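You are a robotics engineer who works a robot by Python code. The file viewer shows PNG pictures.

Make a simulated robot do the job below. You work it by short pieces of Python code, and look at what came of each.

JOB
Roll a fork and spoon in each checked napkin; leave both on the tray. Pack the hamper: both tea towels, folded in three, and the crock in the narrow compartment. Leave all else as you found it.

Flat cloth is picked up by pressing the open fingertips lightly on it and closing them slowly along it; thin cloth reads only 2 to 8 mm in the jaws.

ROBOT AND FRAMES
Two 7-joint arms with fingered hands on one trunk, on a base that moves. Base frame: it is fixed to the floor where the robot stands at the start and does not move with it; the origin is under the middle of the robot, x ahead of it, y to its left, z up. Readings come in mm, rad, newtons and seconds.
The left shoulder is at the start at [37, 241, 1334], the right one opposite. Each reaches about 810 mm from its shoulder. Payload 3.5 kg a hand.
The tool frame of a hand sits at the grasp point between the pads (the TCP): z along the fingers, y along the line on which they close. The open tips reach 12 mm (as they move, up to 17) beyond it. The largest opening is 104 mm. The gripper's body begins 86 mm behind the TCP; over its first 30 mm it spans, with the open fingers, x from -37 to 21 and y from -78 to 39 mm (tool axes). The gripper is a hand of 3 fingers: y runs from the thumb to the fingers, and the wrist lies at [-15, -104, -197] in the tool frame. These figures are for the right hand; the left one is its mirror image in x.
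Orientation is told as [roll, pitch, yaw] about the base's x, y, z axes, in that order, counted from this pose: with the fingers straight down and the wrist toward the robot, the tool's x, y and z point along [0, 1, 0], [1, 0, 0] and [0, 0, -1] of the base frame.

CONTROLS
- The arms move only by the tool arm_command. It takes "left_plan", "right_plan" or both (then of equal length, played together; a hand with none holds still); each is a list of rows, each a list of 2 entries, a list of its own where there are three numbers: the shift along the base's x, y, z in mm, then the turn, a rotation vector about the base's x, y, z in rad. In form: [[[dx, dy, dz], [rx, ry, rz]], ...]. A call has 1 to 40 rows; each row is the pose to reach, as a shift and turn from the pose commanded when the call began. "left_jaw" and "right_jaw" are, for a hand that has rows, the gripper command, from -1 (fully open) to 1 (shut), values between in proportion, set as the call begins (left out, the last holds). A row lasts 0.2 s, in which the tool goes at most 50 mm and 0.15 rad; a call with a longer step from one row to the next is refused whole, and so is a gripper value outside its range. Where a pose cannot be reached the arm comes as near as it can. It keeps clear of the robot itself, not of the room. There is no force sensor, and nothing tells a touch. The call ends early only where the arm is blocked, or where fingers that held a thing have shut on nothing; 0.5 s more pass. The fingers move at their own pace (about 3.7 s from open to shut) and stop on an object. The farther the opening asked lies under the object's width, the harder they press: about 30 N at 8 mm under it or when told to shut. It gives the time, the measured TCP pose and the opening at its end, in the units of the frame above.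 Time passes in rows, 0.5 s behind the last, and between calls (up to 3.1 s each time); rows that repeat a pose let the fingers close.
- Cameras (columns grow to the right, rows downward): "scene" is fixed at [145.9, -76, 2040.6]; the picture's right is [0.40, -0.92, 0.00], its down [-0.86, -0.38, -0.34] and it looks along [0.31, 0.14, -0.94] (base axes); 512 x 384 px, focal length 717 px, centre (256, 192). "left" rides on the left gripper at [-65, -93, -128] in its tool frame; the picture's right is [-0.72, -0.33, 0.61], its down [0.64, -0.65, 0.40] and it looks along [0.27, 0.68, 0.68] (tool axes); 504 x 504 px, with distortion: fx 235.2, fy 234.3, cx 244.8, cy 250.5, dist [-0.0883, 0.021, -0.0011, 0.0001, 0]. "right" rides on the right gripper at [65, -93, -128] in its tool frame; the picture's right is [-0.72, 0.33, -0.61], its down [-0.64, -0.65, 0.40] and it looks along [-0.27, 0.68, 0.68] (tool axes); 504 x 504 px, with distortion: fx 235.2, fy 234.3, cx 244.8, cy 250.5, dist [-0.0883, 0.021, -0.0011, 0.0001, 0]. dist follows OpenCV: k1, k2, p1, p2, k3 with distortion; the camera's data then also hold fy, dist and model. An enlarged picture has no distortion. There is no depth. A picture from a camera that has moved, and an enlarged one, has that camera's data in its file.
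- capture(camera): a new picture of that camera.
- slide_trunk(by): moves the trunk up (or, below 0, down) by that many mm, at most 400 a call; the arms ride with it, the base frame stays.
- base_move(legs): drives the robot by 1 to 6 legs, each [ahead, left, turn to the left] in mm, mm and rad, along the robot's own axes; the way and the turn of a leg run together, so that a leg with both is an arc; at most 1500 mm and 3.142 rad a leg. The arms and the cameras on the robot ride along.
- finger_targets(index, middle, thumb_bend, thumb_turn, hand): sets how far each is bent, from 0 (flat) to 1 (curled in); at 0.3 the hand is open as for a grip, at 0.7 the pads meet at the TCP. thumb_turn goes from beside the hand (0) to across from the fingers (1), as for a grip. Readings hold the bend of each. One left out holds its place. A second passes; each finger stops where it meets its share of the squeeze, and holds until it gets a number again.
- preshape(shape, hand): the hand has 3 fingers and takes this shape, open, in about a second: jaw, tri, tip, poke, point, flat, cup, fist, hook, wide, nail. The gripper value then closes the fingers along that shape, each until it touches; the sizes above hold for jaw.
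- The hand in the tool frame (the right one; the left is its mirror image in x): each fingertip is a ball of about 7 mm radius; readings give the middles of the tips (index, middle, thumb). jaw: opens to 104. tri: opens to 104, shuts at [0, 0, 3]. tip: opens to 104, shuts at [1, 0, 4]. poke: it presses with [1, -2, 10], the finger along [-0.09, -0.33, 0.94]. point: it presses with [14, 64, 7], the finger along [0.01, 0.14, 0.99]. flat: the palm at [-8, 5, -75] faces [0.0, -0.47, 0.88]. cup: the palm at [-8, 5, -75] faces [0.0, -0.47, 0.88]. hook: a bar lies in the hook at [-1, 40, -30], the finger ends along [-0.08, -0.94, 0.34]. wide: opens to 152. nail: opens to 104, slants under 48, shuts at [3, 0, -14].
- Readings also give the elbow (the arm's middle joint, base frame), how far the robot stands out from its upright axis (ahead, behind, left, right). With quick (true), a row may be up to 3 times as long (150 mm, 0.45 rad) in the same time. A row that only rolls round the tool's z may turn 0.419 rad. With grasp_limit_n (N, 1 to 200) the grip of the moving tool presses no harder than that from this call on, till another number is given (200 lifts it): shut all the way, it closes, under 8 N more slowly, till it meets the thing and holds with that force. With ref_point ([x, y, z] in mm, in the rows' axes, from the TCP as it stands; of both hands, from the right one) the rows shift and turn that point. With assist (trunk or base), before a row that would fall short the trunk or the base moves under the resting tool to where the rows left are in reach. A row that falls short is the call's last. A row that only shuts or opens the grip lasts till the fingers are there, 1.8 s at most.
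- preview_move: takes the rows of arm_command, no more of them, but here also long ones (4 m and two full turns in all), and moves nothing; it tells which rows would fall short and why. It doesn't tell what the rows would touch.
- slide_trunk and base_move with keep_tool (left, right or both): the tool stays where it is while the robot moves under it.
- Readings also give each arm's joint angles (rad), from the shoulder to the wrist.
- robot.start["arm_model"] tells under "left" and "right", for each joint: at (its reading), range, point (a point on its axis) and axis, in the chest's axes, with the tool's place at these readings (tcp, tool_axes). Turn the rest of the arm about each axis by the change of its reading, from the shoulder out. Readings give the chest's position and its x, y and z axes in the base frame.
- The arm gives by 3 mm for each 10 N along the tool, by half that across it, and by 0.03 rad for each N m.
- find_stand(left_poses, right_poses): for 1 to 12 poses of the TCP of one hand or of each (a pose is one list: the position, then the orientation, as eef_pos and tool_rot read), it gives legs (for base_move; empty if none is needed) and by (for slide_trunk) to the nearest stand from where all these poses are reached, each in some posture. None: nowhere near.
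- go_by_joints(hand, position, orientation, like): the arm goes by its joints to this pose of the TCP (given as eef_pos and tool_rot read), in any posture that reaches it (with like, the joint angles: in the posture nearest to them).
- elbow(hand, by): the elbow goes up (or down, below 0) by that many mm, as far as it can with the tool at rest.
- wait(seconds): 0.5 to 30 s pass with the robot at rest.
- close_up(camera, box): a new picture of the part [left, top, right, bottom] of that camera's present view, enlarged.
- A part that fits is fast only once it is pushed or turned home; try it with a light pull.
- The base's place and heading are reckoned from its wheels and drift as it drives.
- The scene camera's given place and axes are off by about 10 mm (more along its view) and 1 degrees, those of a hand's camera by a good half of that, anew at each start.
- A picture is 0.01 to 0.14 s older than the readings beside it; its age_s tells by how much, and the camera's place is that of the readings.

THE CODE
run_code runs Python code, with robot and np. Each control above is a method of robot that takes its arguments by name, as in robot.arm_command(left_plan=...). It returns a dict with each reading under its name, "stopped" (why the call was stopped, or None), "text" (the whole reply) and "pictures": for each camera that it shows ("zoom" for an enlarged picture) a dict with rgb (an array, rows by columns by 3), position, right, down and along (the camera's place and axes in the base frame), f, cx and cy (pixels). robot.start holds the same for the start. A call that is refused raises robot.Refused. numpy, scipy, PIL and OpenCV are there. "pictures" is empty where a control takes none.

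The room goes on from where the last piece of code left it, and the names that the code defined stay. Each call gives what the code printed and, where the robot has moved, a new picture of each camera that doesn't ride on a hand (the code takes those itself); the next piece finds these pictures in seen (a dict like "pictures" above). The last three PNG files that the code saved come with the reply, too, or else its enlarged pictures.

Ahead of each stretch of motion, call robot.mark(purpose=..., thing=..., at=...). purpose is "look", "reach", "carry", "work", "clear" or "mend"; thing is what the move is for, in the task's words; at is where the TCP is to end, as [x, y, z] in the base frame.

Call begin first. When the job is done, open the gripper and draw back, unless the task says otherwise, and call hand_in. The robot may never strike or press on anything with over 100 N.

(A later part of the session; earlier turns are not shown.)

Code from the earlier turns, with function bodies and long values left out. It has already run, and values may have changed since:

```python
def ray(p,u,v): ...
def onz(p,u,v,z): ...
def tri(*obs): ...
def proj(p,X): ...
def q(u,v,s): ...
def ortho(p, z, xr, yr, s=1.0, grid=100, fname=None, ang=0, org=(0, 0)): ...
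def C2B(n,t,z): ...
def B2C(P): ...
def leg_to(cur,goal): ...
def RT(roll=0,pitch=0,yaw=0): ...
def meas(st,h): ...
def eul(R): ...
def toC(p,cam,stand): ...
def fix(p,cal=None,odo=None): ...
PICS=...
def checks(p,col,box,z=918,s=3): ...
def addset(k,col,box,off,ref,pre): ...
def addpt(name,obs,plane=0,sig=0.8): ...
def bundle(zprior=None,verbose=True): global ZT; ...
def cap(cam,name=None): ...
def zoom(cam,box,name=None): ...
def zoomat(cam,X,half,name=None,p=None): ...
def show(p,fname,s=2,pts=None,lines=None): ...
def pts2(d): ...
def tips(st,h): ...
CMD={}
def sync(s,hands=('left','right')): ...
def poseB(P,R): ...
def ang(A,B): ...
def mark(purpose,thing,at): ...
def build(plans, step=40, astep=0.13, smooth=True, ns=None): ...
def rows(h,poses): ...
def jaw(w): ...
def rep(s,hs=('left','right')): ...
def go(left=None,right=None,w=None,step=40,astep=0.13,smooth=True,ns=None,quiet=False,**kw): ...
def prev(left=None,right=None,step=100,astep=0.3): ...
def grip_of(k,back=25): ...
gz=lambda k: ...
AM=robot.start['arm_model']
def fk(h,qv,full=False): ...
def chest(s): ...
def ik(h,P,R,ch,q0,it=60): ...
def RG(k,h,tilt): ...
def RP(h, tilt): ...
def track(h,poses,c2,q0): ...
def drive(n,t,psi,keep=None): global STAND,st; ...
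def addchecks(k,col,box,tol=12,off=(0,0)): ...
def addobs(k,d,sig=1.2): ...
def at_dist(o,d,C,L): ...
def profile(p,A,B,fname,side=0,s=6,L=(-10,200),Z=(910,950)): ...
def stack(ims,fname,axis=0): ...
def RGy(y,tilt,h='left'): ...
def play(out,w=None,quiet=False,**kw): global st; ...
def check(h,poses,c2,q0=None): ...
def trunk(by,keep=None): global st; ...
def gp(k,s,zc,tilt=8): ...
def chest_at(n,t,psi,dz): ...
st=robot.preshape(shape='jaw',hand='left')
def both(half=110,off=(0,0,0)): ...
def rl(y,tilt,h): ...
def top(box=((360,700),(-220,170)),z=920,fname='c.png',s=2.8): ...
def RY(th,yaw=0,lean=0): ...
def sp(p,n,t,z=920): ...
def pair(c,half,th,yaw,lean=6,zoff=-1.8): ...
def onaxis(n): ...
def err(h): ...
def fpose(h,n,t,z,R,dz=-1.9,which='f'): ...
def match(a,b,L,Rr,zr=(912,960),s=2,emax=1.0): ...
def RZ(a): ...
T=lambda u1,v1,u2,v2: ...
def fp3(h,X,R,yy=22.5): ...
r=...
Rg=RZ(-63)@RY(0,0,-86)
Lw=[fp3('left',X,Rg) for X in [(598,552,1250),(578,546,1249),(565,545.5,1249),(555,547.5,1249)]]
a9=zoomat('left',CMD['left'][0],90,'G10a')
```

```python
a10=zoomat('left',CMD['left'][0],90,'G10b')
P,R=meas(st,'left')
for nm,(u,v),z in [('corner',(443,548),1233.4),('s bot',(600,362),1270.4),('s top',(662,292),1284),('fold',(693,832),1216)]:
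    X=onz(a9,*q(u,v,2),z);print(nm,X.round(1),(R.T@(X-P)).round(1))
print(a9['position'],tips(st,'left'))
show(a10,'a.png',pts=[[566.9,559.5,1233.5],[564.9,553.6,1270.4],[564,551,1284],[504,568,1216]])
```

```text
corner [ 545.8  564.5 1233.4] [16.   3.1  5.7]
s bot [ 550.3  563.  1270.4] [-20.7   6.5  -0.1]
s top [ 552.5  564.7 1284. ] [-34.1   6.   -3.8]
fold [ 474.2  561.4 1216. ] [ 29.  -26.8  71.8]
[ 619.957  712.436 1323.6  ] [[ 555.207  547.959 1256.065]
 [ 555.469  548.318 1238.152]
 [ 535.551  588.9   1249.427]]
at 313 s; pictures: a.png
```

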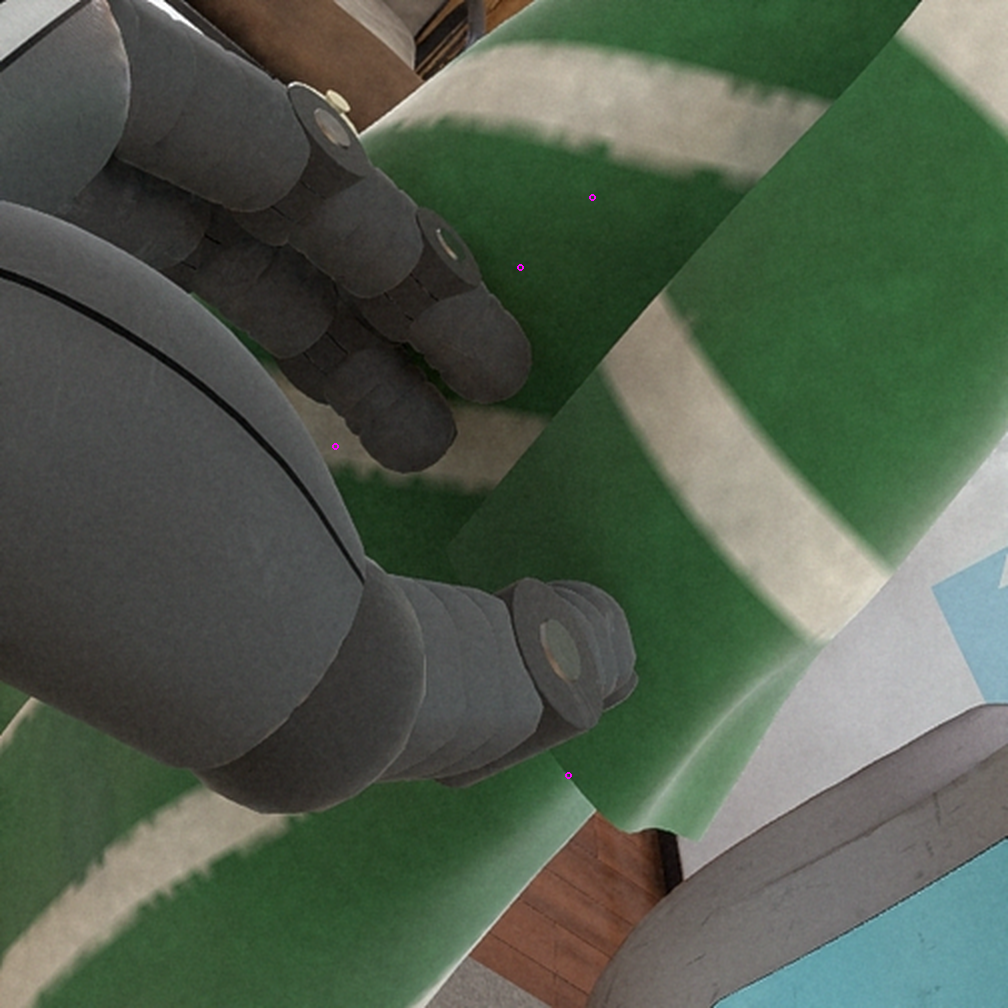

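```python
Rg=RZ(-46)@RY(0,0,-86)
ok=go(left=[fp3('left',(553,551,1249),Rg)],ns=[5])
P,R=meas(st,'left')
a9=zoomat('left',CMD['left'][0],90,'G11a');show(a9,'a.png',pts=[[566.9,559.5,1233.5],[564.9,553.6,1270.4],[564,551,1284],[504,568,1216]])
```

```text
left [ 540.9  569.7 1249.3] [-86.1   0.1 -46. ] err [ 0.8 -0.   0. ] w 31.6 tips [[-6.6, 22.1, 3.3], [11.3, 21.9, 4.1], [0.1, -23.3, 2.6]]
at 315 s; pictures: scene, a.png
```

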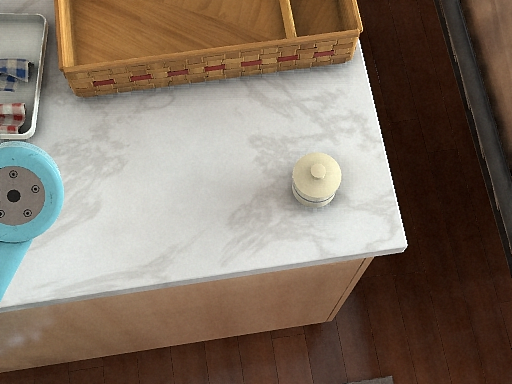

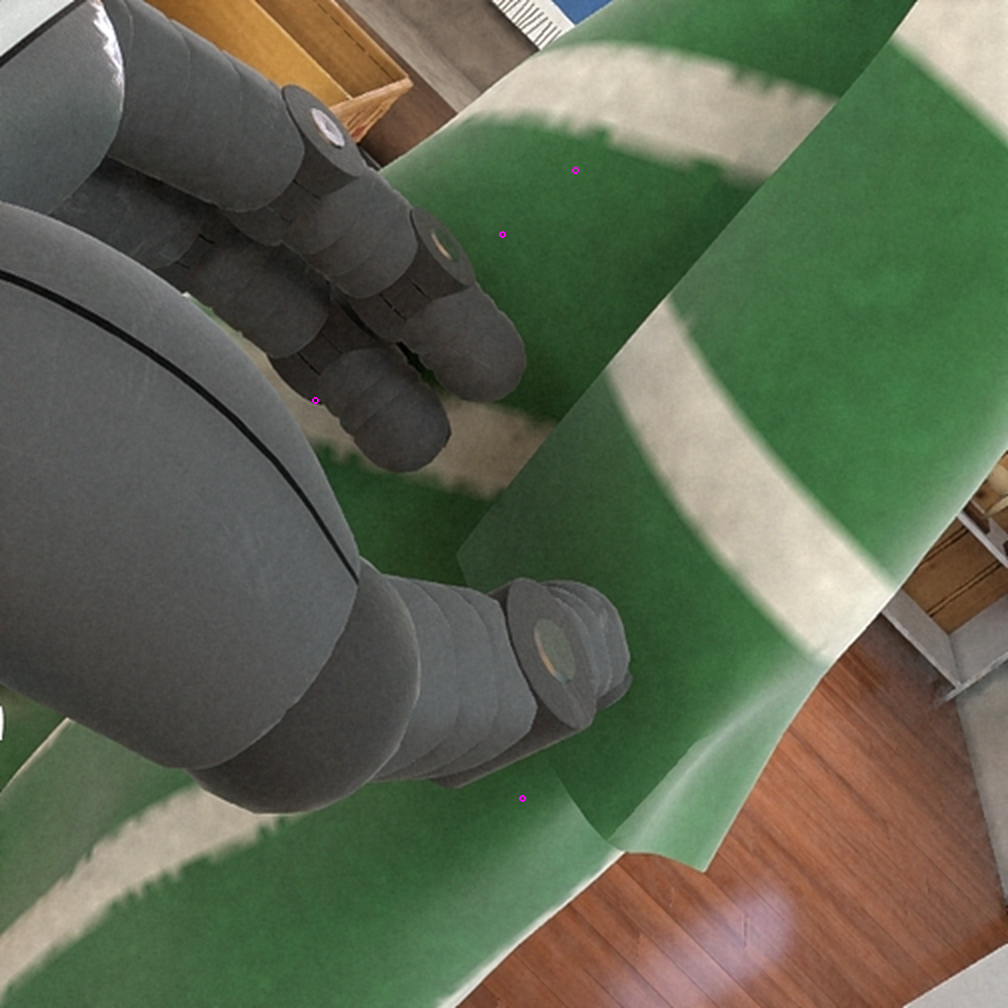

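```python
for nm,(u,v),z in [('corner',(457,553),1233.4),('s bot',(606,372),1270.4),('s top',(667,298),1284),('fold',(706,871),1216),('kink',(615,850),1219),('sbot fold',(828,662),1257)]:
    X=onz(a9,*q(u,v,2),z);print(nm,X.round(1),(R.T@(X-P)).round(1))
print(a9['position'],tips(st,'left'))
# flap shape at rest from the earlier views: lower border of the stripe
aa=fix(PICS['G9a']);a8=fix(PICS['G8a'])
c9=np.array([(523,347),(537,390),(556,428),(580,468),(605,503),(630,540),(657,573)],float)
c8=np.array([(583,160),(630,202),(670,250),(705,300),(738,355),(765,402),(790,445)],float)
from scipy.interpolate import interp1d
f8=interp1d(np.linspace(0,1,7),c8,axis=0,kind='quadratic')(np.linspace(0,1,120))
for p in c9:
    best=min((tri((aa,*q(*p,2)),(a8,*q(*w,2))) for w in f8),key=lambda r:r[1][0]);print(best[0].round(0),best[1])
pl=cap('left');show(pl,'a.png')
```

```text
corner [ 536.3  561.6 1233.4] [15.3  2.7 10. ]
s bot [ 541.9  564.3 1270.4] [-21.3   4.6   1.6]
s top [ 544.   565.6 1284. ] [-34.7   5.1  -1.7]
fold [ 467.3  546.  1216. ] [ 28.6 -34.   71.5]
kink [ 488.3  565.1 1219. ] [ 27.5 -33.1  43. ]
sbot fold [ 483.4  546.6 1257. ] [-11.5 -23.3  56.7]
[ 567.614  726.859 1323.817] [[ 553.529  551.237 1255.617]
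 [ 553.664  551.694 1237.704]
 [ 522.815  584.708 1249.071]]
[ 565.  554. 1270.] [1.3, 1.3]
[ 562.  571. 1270.] [0.8, 0.8]
[ 560.  584. 1270.] [0.0, 0.0]
[ 554.  591. 1270.] [0.0, 0.0]
[ 546.  593. 1269.] [0.0, 0.0]
[ 538.  593. 1267.] [0.0, 0.0]
[ 523.  584. 1263.] [0.0, 0.0]
at 315 s; pictures: a.png
```

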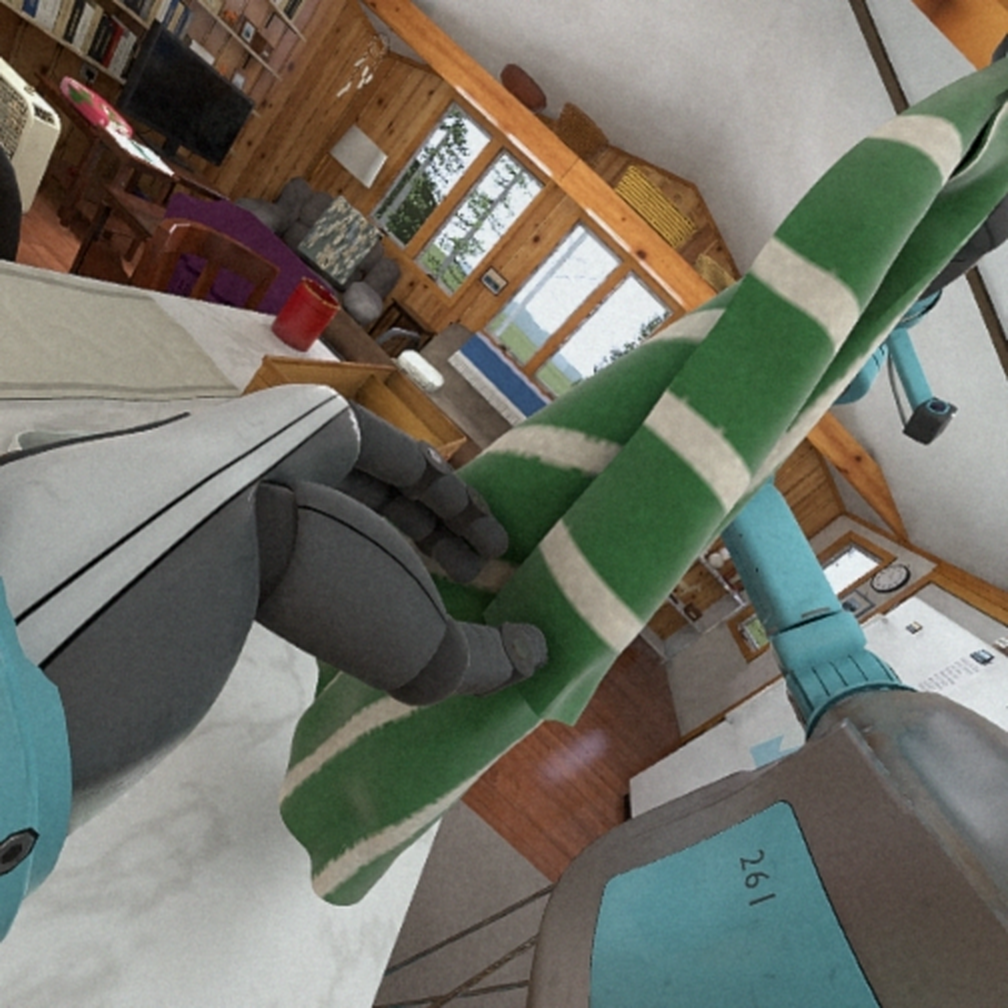

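```python
def tp3(X,R,yy=-23.3): return (np.array(X,float)-R@np.array([0,yy,2.6]),R)
Rr=(CMD['right'][0],RZ(88)@RY(-70))
for psi in (-72,-68,-64):
    Lw=[tp3((521,588,1249),RZ(psi)@RY(0,0,-86))]
    out=build({'left':Lw,'right':[Rr]},100,.1,False);r=robot.preview_move(left_plan=rows('left',out['left']),right_plan=rows('right',out['right']));print(psi,r['text'].split('\n')[0][:200])
    if 'every row' in r['text']:break
if 'every row' in r['text']:
    ok=go(left=Lw,right=[Rr],ns=[7])
    P,R=meas(st,'left')
    a9=zoomat('left',CMD['left'][0],90,'G12a');show(a9,'a.png')
```

```text
-72 every row is in reach
left [ 530.8  566.6 1249.4] [-86.    0.1 -71.8] err [ 0.2 -0.   0.2] w 31.6 tips [[-6.6, 22.1, 3.3], [11.3, 21.9, 4.1], [0.1, -23.3, 2.6]]
right [ 534.4  506.  1509.8] [ -0.3 -70.1  88.1] err [-0.6  1.  -0.2] w 0.0 tips [[3.0, 4.1, 4.3], [-13.1, 0.1, 5.4], [-2.7, -10.1, 4.1]]
at 317 s; pictures: scene, a.png
```

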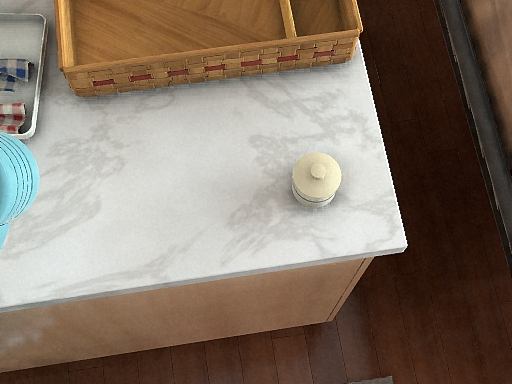

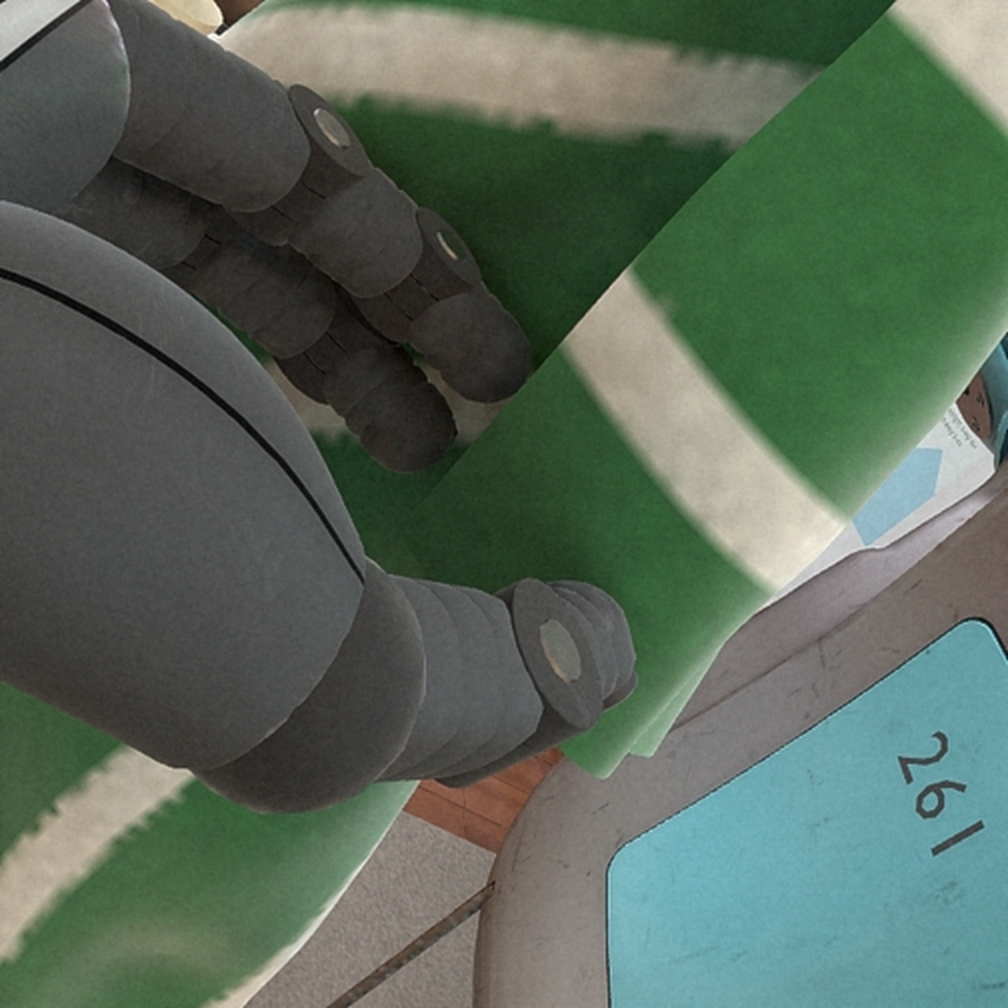

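```python
for nm,(u,v),z in [('corner',(405,528),1233.4),('s bot',(563,343),1270.4),('s top',(628,266),1284),('fold',(655,757),1216),('kink',(603,780),1219)]:
    X=onz(a9,*q(u,v,2),z);print(nm,X.round(1),(R.T@(X-P)).round(1))
a=zoomat('left',CMD['left'][0],45);im=a['rgb'].astype(float);im=np.clip((im/255)**0.6*255,0,255).astype(np.uint8);a['rgb']=im;show(a,'a.png')
```

```text
corner [ 535.2  562.9 1233.4] [16.2  4.9 -1.9]
s bot [ 539.7  562.4 1270.4] [-20.5   6.7  -8.5]
s top [ 541.   561.7 1284. ] [-34.    7.8 -10.6]
fold [ 462.6  558.6 1216. ] [ 28.7 -13.6  69.5]
kink [ 482.7  573.3 1219. ] [ 27.3 -21.4  45.6]
at 317 s; pictures: a.png
```

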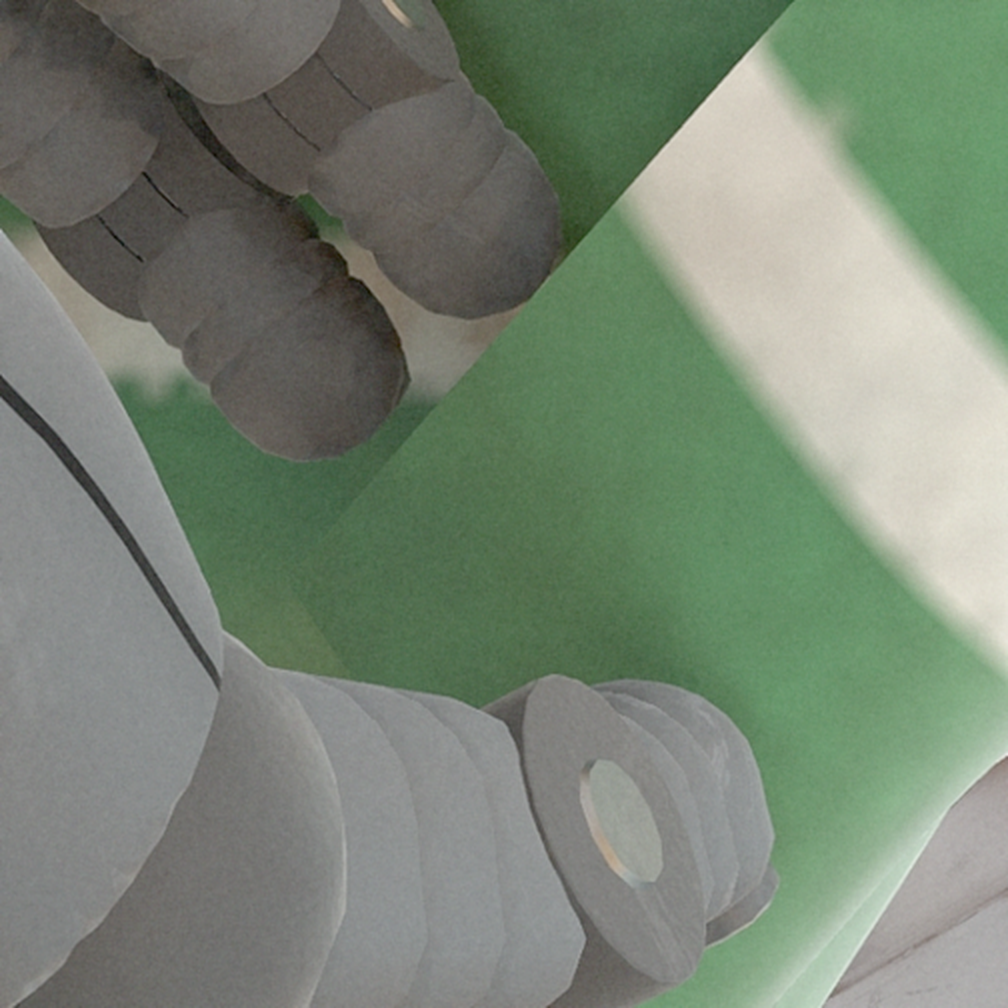

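```python
P0,R0=CMD['left']
ok=go(left=[(P0+R0@np.array([0,-4,2.]),R0)],w=0,ns=[7],grasp_limit_n=12)
a=zoomat('left',CMD['left'][0],70);show(a,'a.png')
```

```text
left [ 527.8  570.1 1248.7] [-85.9   0.2 -71.7] err [ 0.3  0.3 -0.3] w 0.0 tips [[-8.7, 1.9, 4.3], [11.7, 1.1, 5.2], [0.5, -7.7, 4.8]]
at 321 s; pictures: scene, a.png
```

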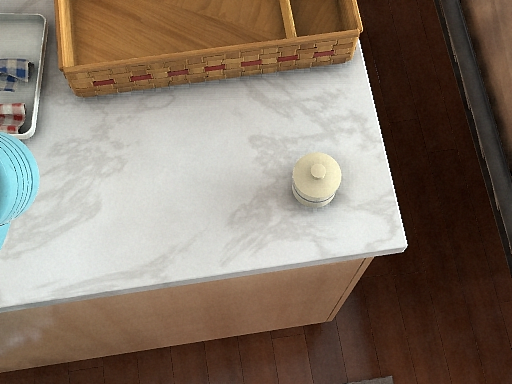

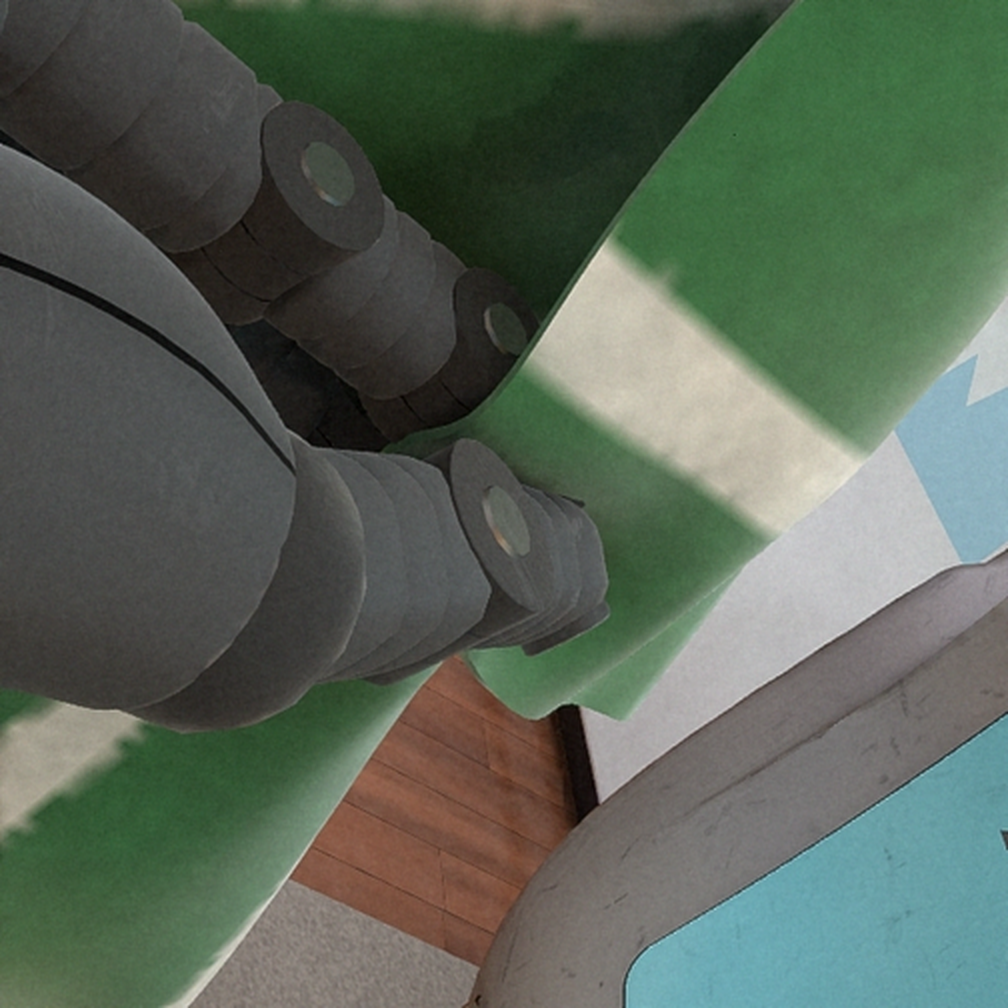

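```python
Lw=[(np.array([535,655,1320.]),RZ(-48)@RY(-12,0,-64)),(np.array([535,700,1425.]),RZ(-25)@RY(-38,0,-32))]
Rw=[(np.array([535,472,1492.]),RZ(75)@RY(-62)),(np.array([535,440,1425.]),RZ(60)@RY(-50))]
r=prev(left=Lw,right=Rw)
if 'every row' in r['text']:
    mark('work','green tea towel',Lw[-1][0])
    ok=go(left=Lw,right=Rw,step=22,astep=0.11,grasp_limit_n=15)
    pl=cap('left','G13l'); pr=cap('right','G13r')
    show(pl,'a.png');show(pr,'b.png')
```

```text
7 rows: every row is in reach
left fingertips at the last pose, as now bent (base frame): [[70.0, 869.0, 1427.0], [74.0, 886.0, 1418.0], [65.0, 876.0, 1418.0]]
right fingertips at the last pose, as now bent (base frame): [[205.0, 666.0, 1425.0], [221.0, 665.0, 1422.0], [211.0, 658.0, 1415.0]]
left [ 534.8  699.4 1425.2] [-32.1 -38.3 -24.9] err [-0.2 -0.6  0.2] w 0.0 tips [[-10.0, 0.7, 4.3], [10.9, 0.5, 4.3], [0.2, -6.4, 3.1]]
right [ 534.3  440.9 1424.9] [  0.1 -50.1  60. ] err [-0.7  0.9 -0.1] w 0.0 tips [[3.0, 4.1, 4.3], [-13.1, 0.1, 5.4], [-2.6, -9.0, 3.9]]
at 325 s; pictures: scene, a.png, b.png
```

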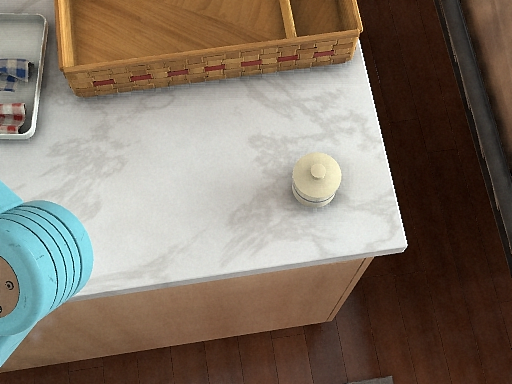

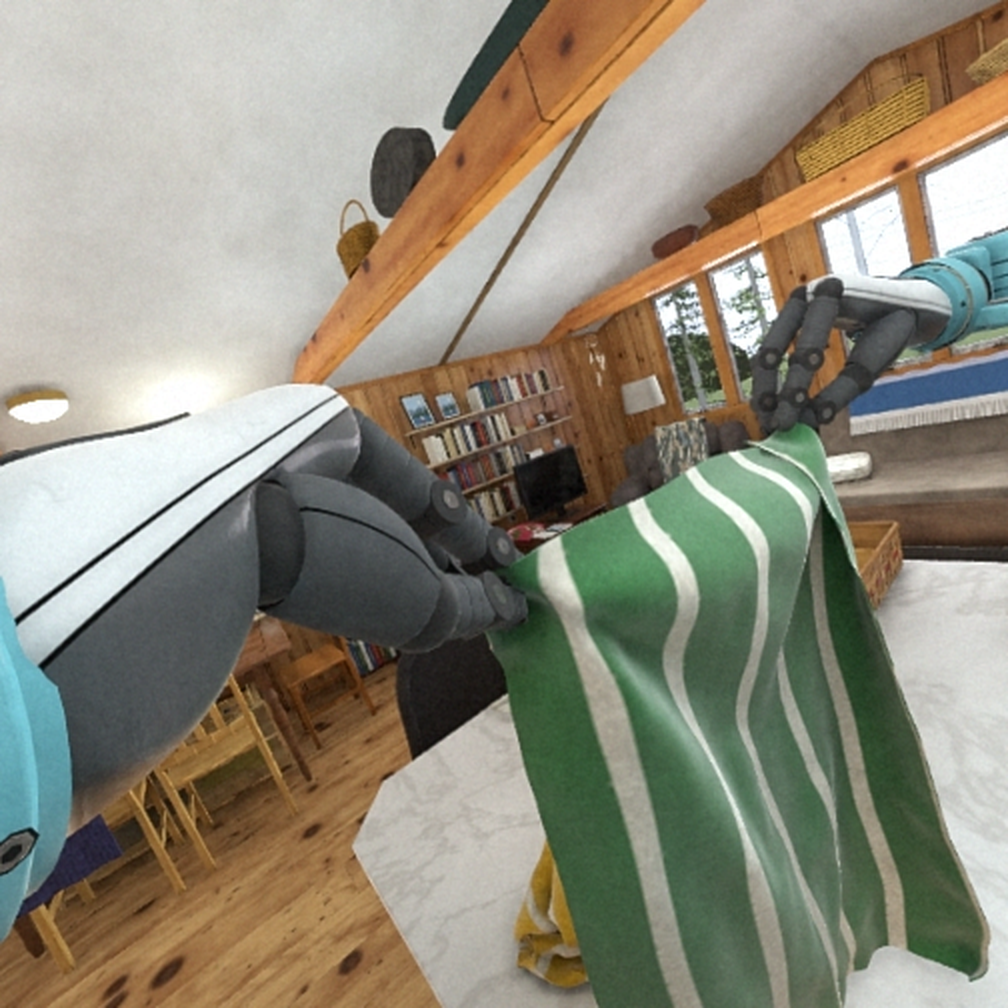

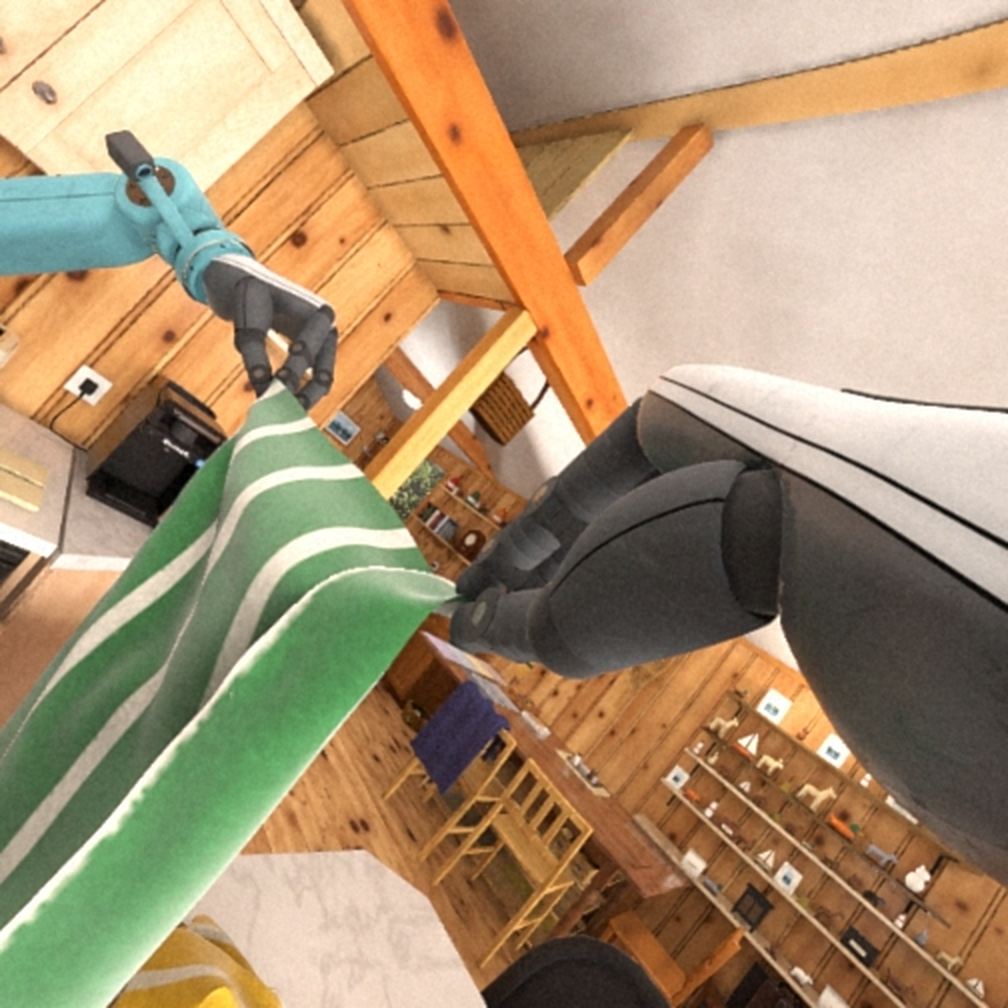

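```python
Lw=[(np.array([535,665,1490.]),RZ(-22)@RY(-55,0,-10)),(np.array([535,610,1515.]),RZ(-15)@RY(-60,0,0))]
Rw=[(np.array([537,455,1335.]),RZ(45)@RY(-40,0,20)),(np.array([540,515,1268.]),RZ(25)@RY(-25,0,50))]
r=prev(left=Lw,right=Rw)
if 'every row' in r['text']:
    ok=go(left=Lw,right=Rw,step=22,astep=0.12)
    pl=cap('left','G14l'); pr=cap('right','G14r')
    show(pl,'a.png');show(pr,'b.png')
```

```text
4 rows: every row is in reach
left fingertips at the last pose, as now bent (base frame): [[124.0, 795.0, 1514.0], [116.0, 816.0, 1513.0], [117.0, 803.0, 1508.0]]
right fingertips at the last pose, as now bent (base frame): [[170.0, 732.0, 1269.0], [179.0, 729.0, 1256.0], [167.0, 722.0, 1260.0]]
left [ 536.5  608.6 1513.5] [ -0.2 -59.9 -14.7] err [ 1.5 -1.4 -1.5] w 0.0 tips [[-10.0, -0.1, 2.9], [11.5, -1.2, 3.6], [0.2, -6.4, 3.1]]
right [ 540.   516.2 1269.7] [ 50.4 -24.9  25. ] err [-0.   1.2  1.7] w 0.0 tips [[3.0, 4.1, 4.3], [-13.1, 0.1, 5.4], [-0.3, -8.5, 3.6]]
at 331 s; pictures: scene, a.png, b.png
```

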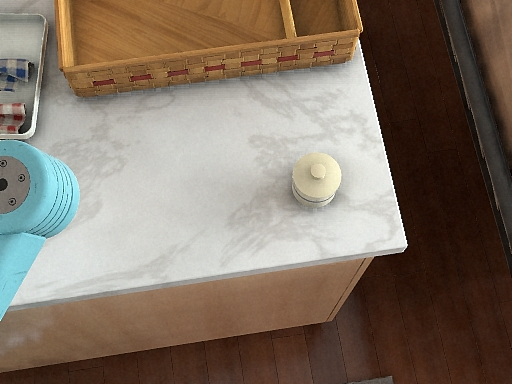

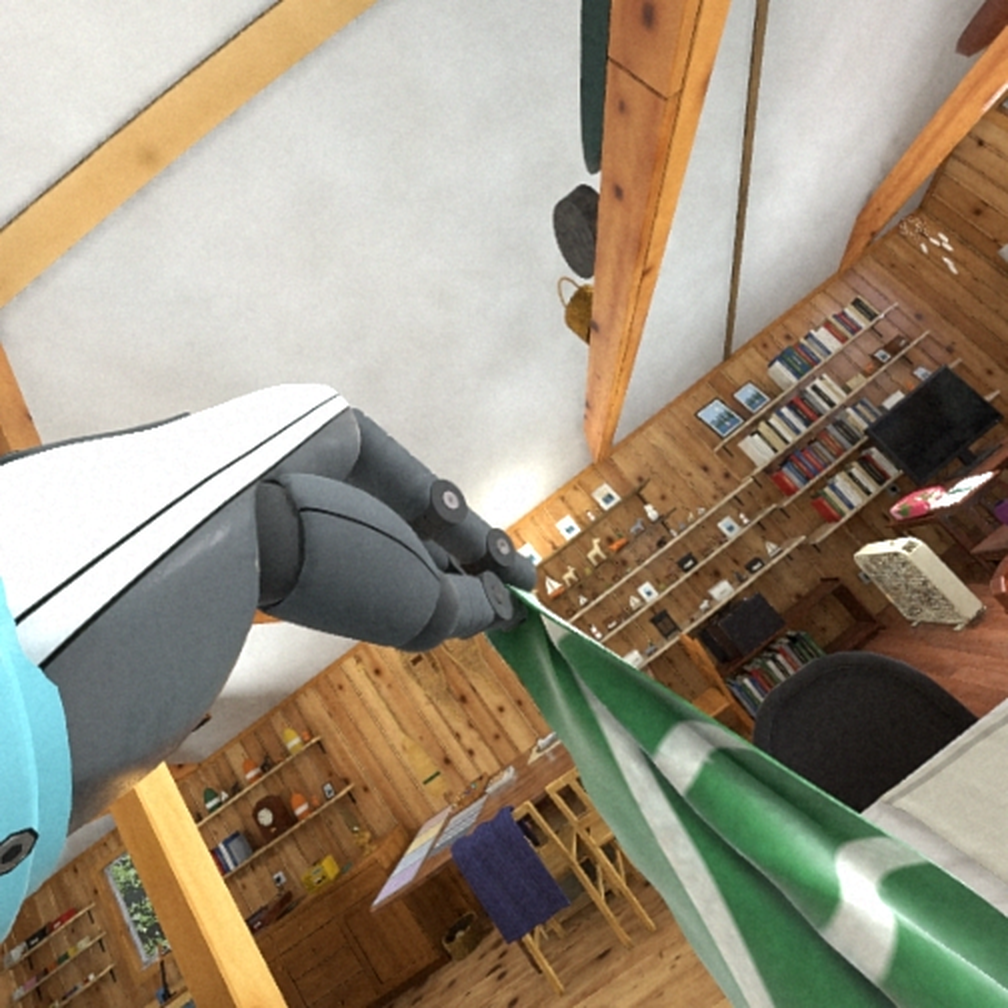

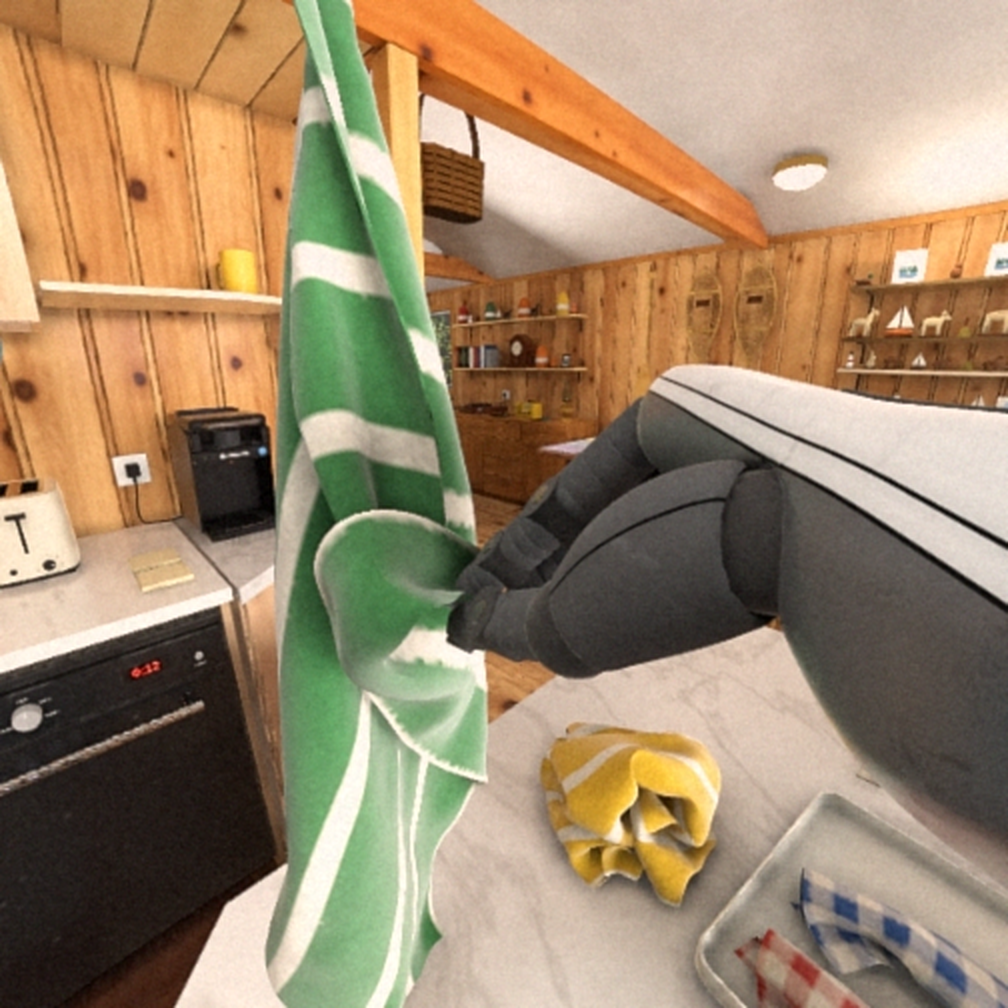

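```python
mark('clear','green tea towel',[545,420,1210])
Rw=[(np.array([540,517,1272.]),RZ(25)@RY(-25,0,50)),(np.array([540,470,1262.]),RZ(18)@RY(-18,0,60)),(np.array([548,425,1215.]),RZ(8)@RY(-4,0,78))]
ok=go(right=Rw,ns=[3,0,0],step=22,w=46)
pl=cap('left','G15l'); pr=cap('right','G15r')
show(pl,'a.png');show(pr,'b.png')
```

```text
right [ 547.9  425.8 1215. ] [78.1 -4.   8. ] err [-0.1  0.8  0. ] w 44.3 tips [[6.0, 30.0, 4.3], [-11.2, 29.6, 4.6], [-0.1, -30.6, 3.5]]
at 334 s; pictures: scene, a.png, b.png
```

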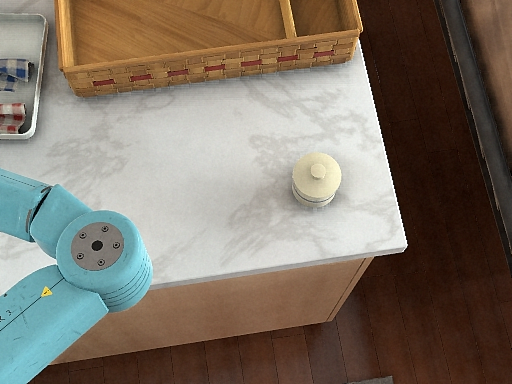

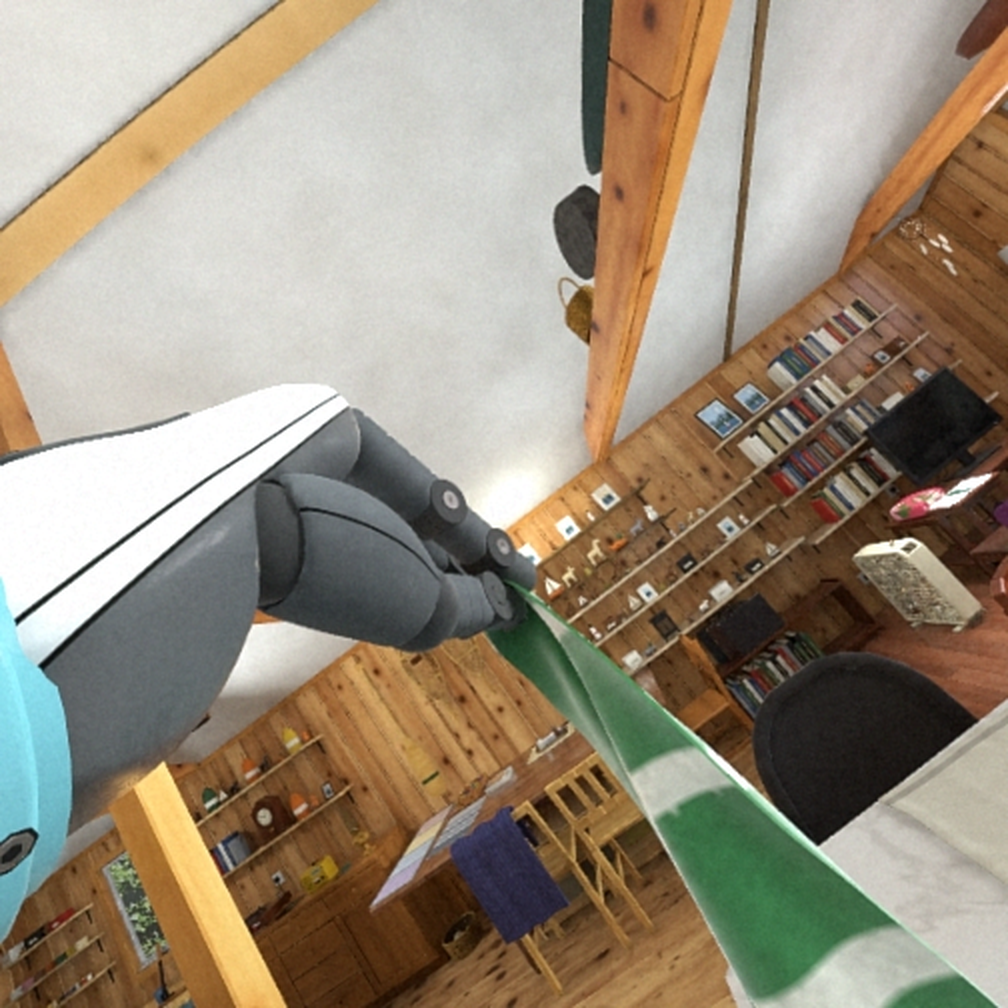

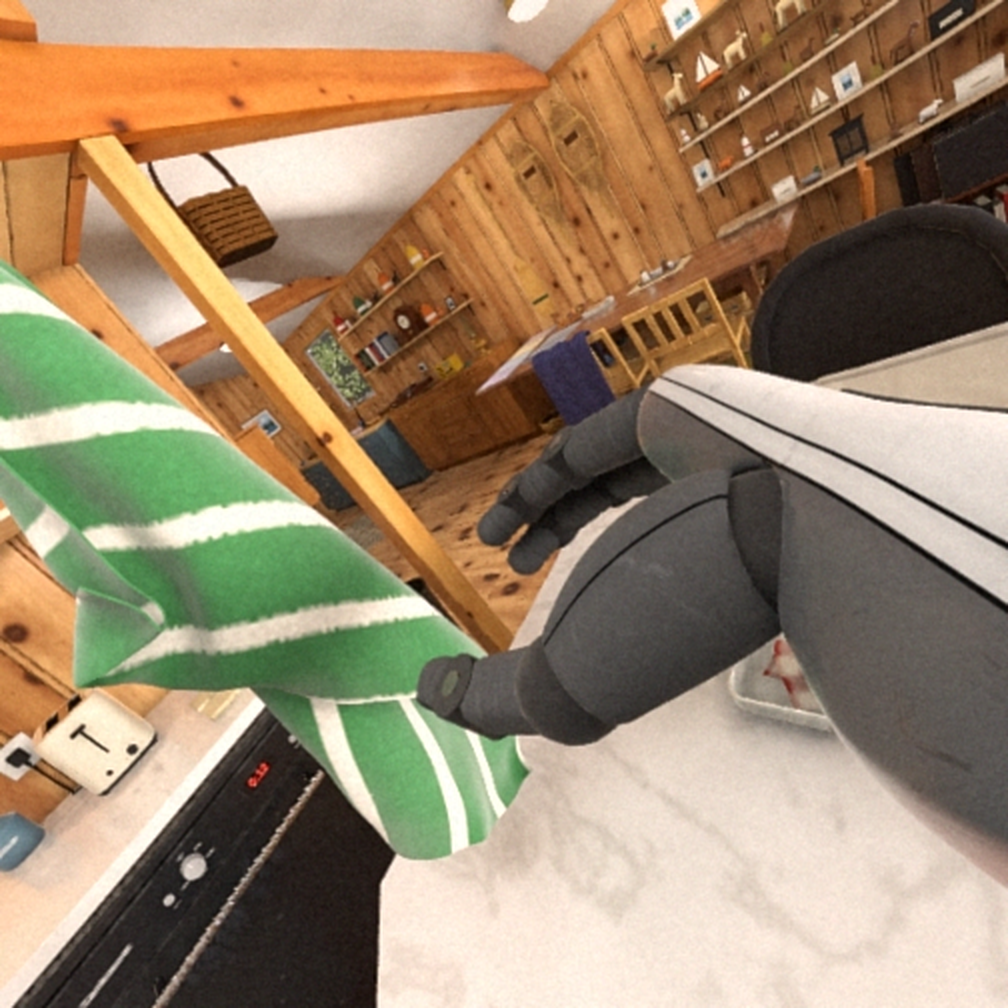

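```python
p15=cap('right','G15r');a15=zoom('right',[0,210,150,360],'G15a');show(a15,'a.png');show(p15,'b.png');print(p15['position'])
```

```text
[ 470.228  306.759 1295.019]
at 338 s; pictures: a.png, b.png
```

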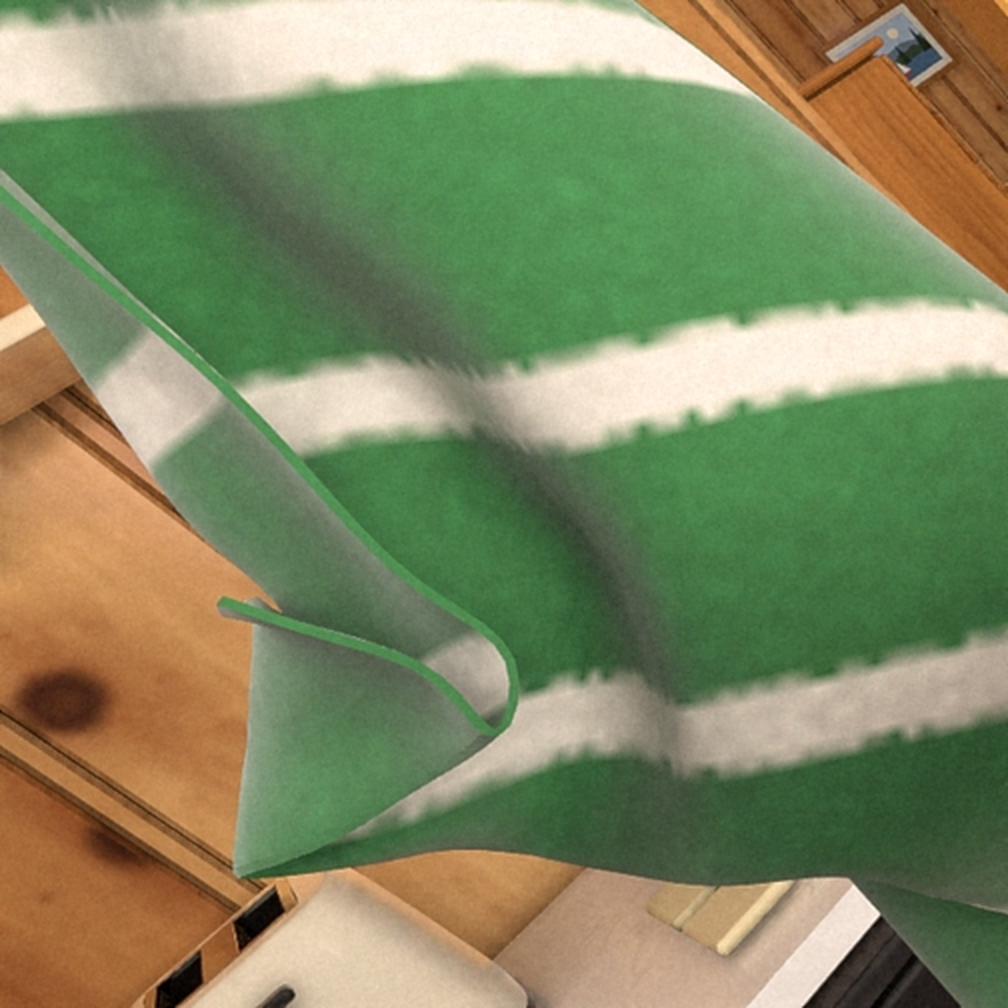

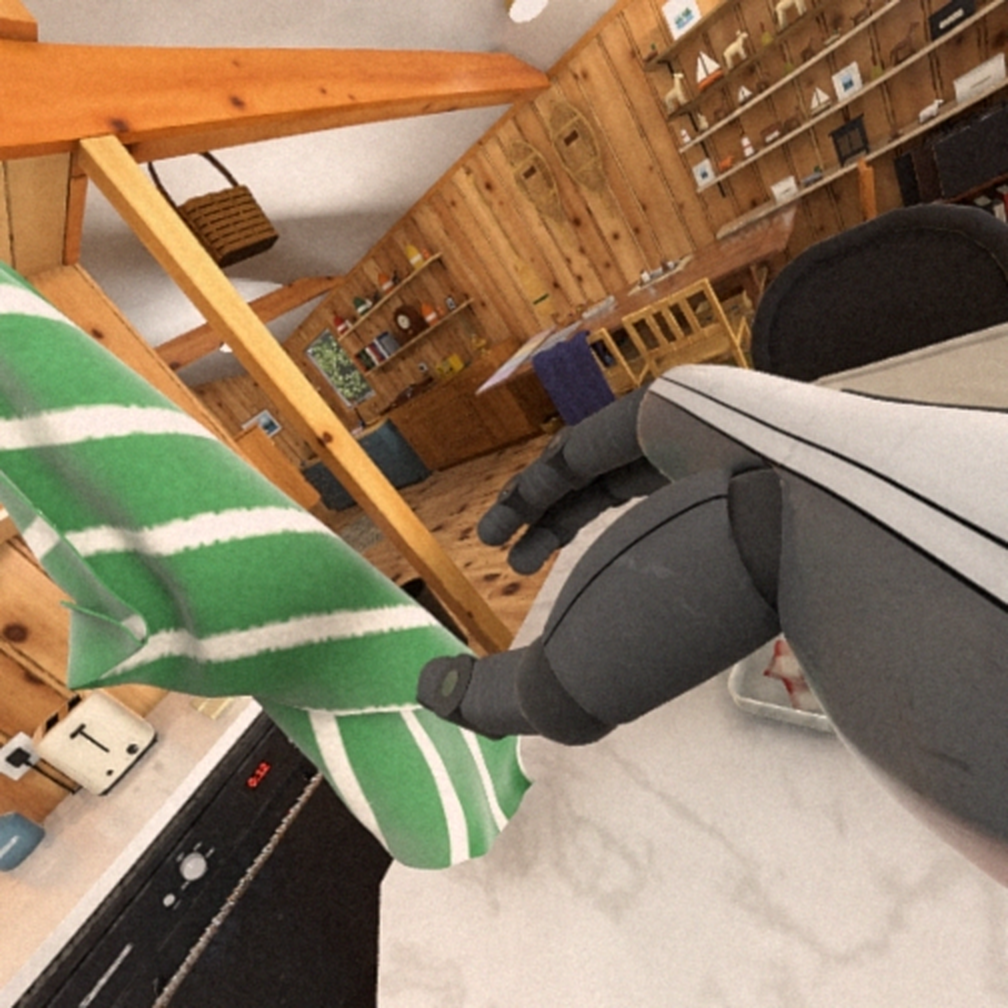

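```python
for t_ in (540,570,600):
    for (u,v) in [(510,700),(222,605),(240,875),(190,360)]:
        o,d=ray(a15,*q(u,v,2));print((o+d*(t_-o[1])/d[1]).round(0),end=' ')
    print()
Rw=[(np.array([470,480,1275.]),RZ(4)@RY(0,0,86))]
r=prev(right=Rw)
if 'every row' in r['text']:
    mark('reach','green tea towel',[490,580,1270])
    ok=go(right=Rw,step=22,w=30)
    p16=cap('right','G16r');a16=zoomat('right',np.array([495,580,1260.]),75,'G16a');show(a16,'a.png');show(p16,'b.png')
```

```text
[ 485.  540. 1266.] [ 475.  540. 1296.] [ 456.  540. 1271.] [ 492.  540. 1320.] 
[ 487.  570. 1262.] [ 476.  570. 1296.] [ 454.  570. 1267.] [ 495.  570. 1323.] 
[ 489.  600. 1258.] [ 476.  600. 1296.] [ 453.  600. 1264.] [ 497.  600. 1327.] 
2 rows: every row is in reach
right fingertips at the last pose, as now bent (base frame): [[154.0, 681.0, 1281.0], [154.0, 680.0, 1264.0], [106.0, 643.0, 1275.0]]
right [ 469.6  480.2 1275.2] [86.2  0.1  4. ] err [-0.4  0.2  0.2] w 27.5 tips [[6.3, 21.9, 2.9], [-11.1, 22.1, 4.2], [-0.7, -23.1, 2.5]]
at 341 s; pictures: scene, a.png, b.png
```

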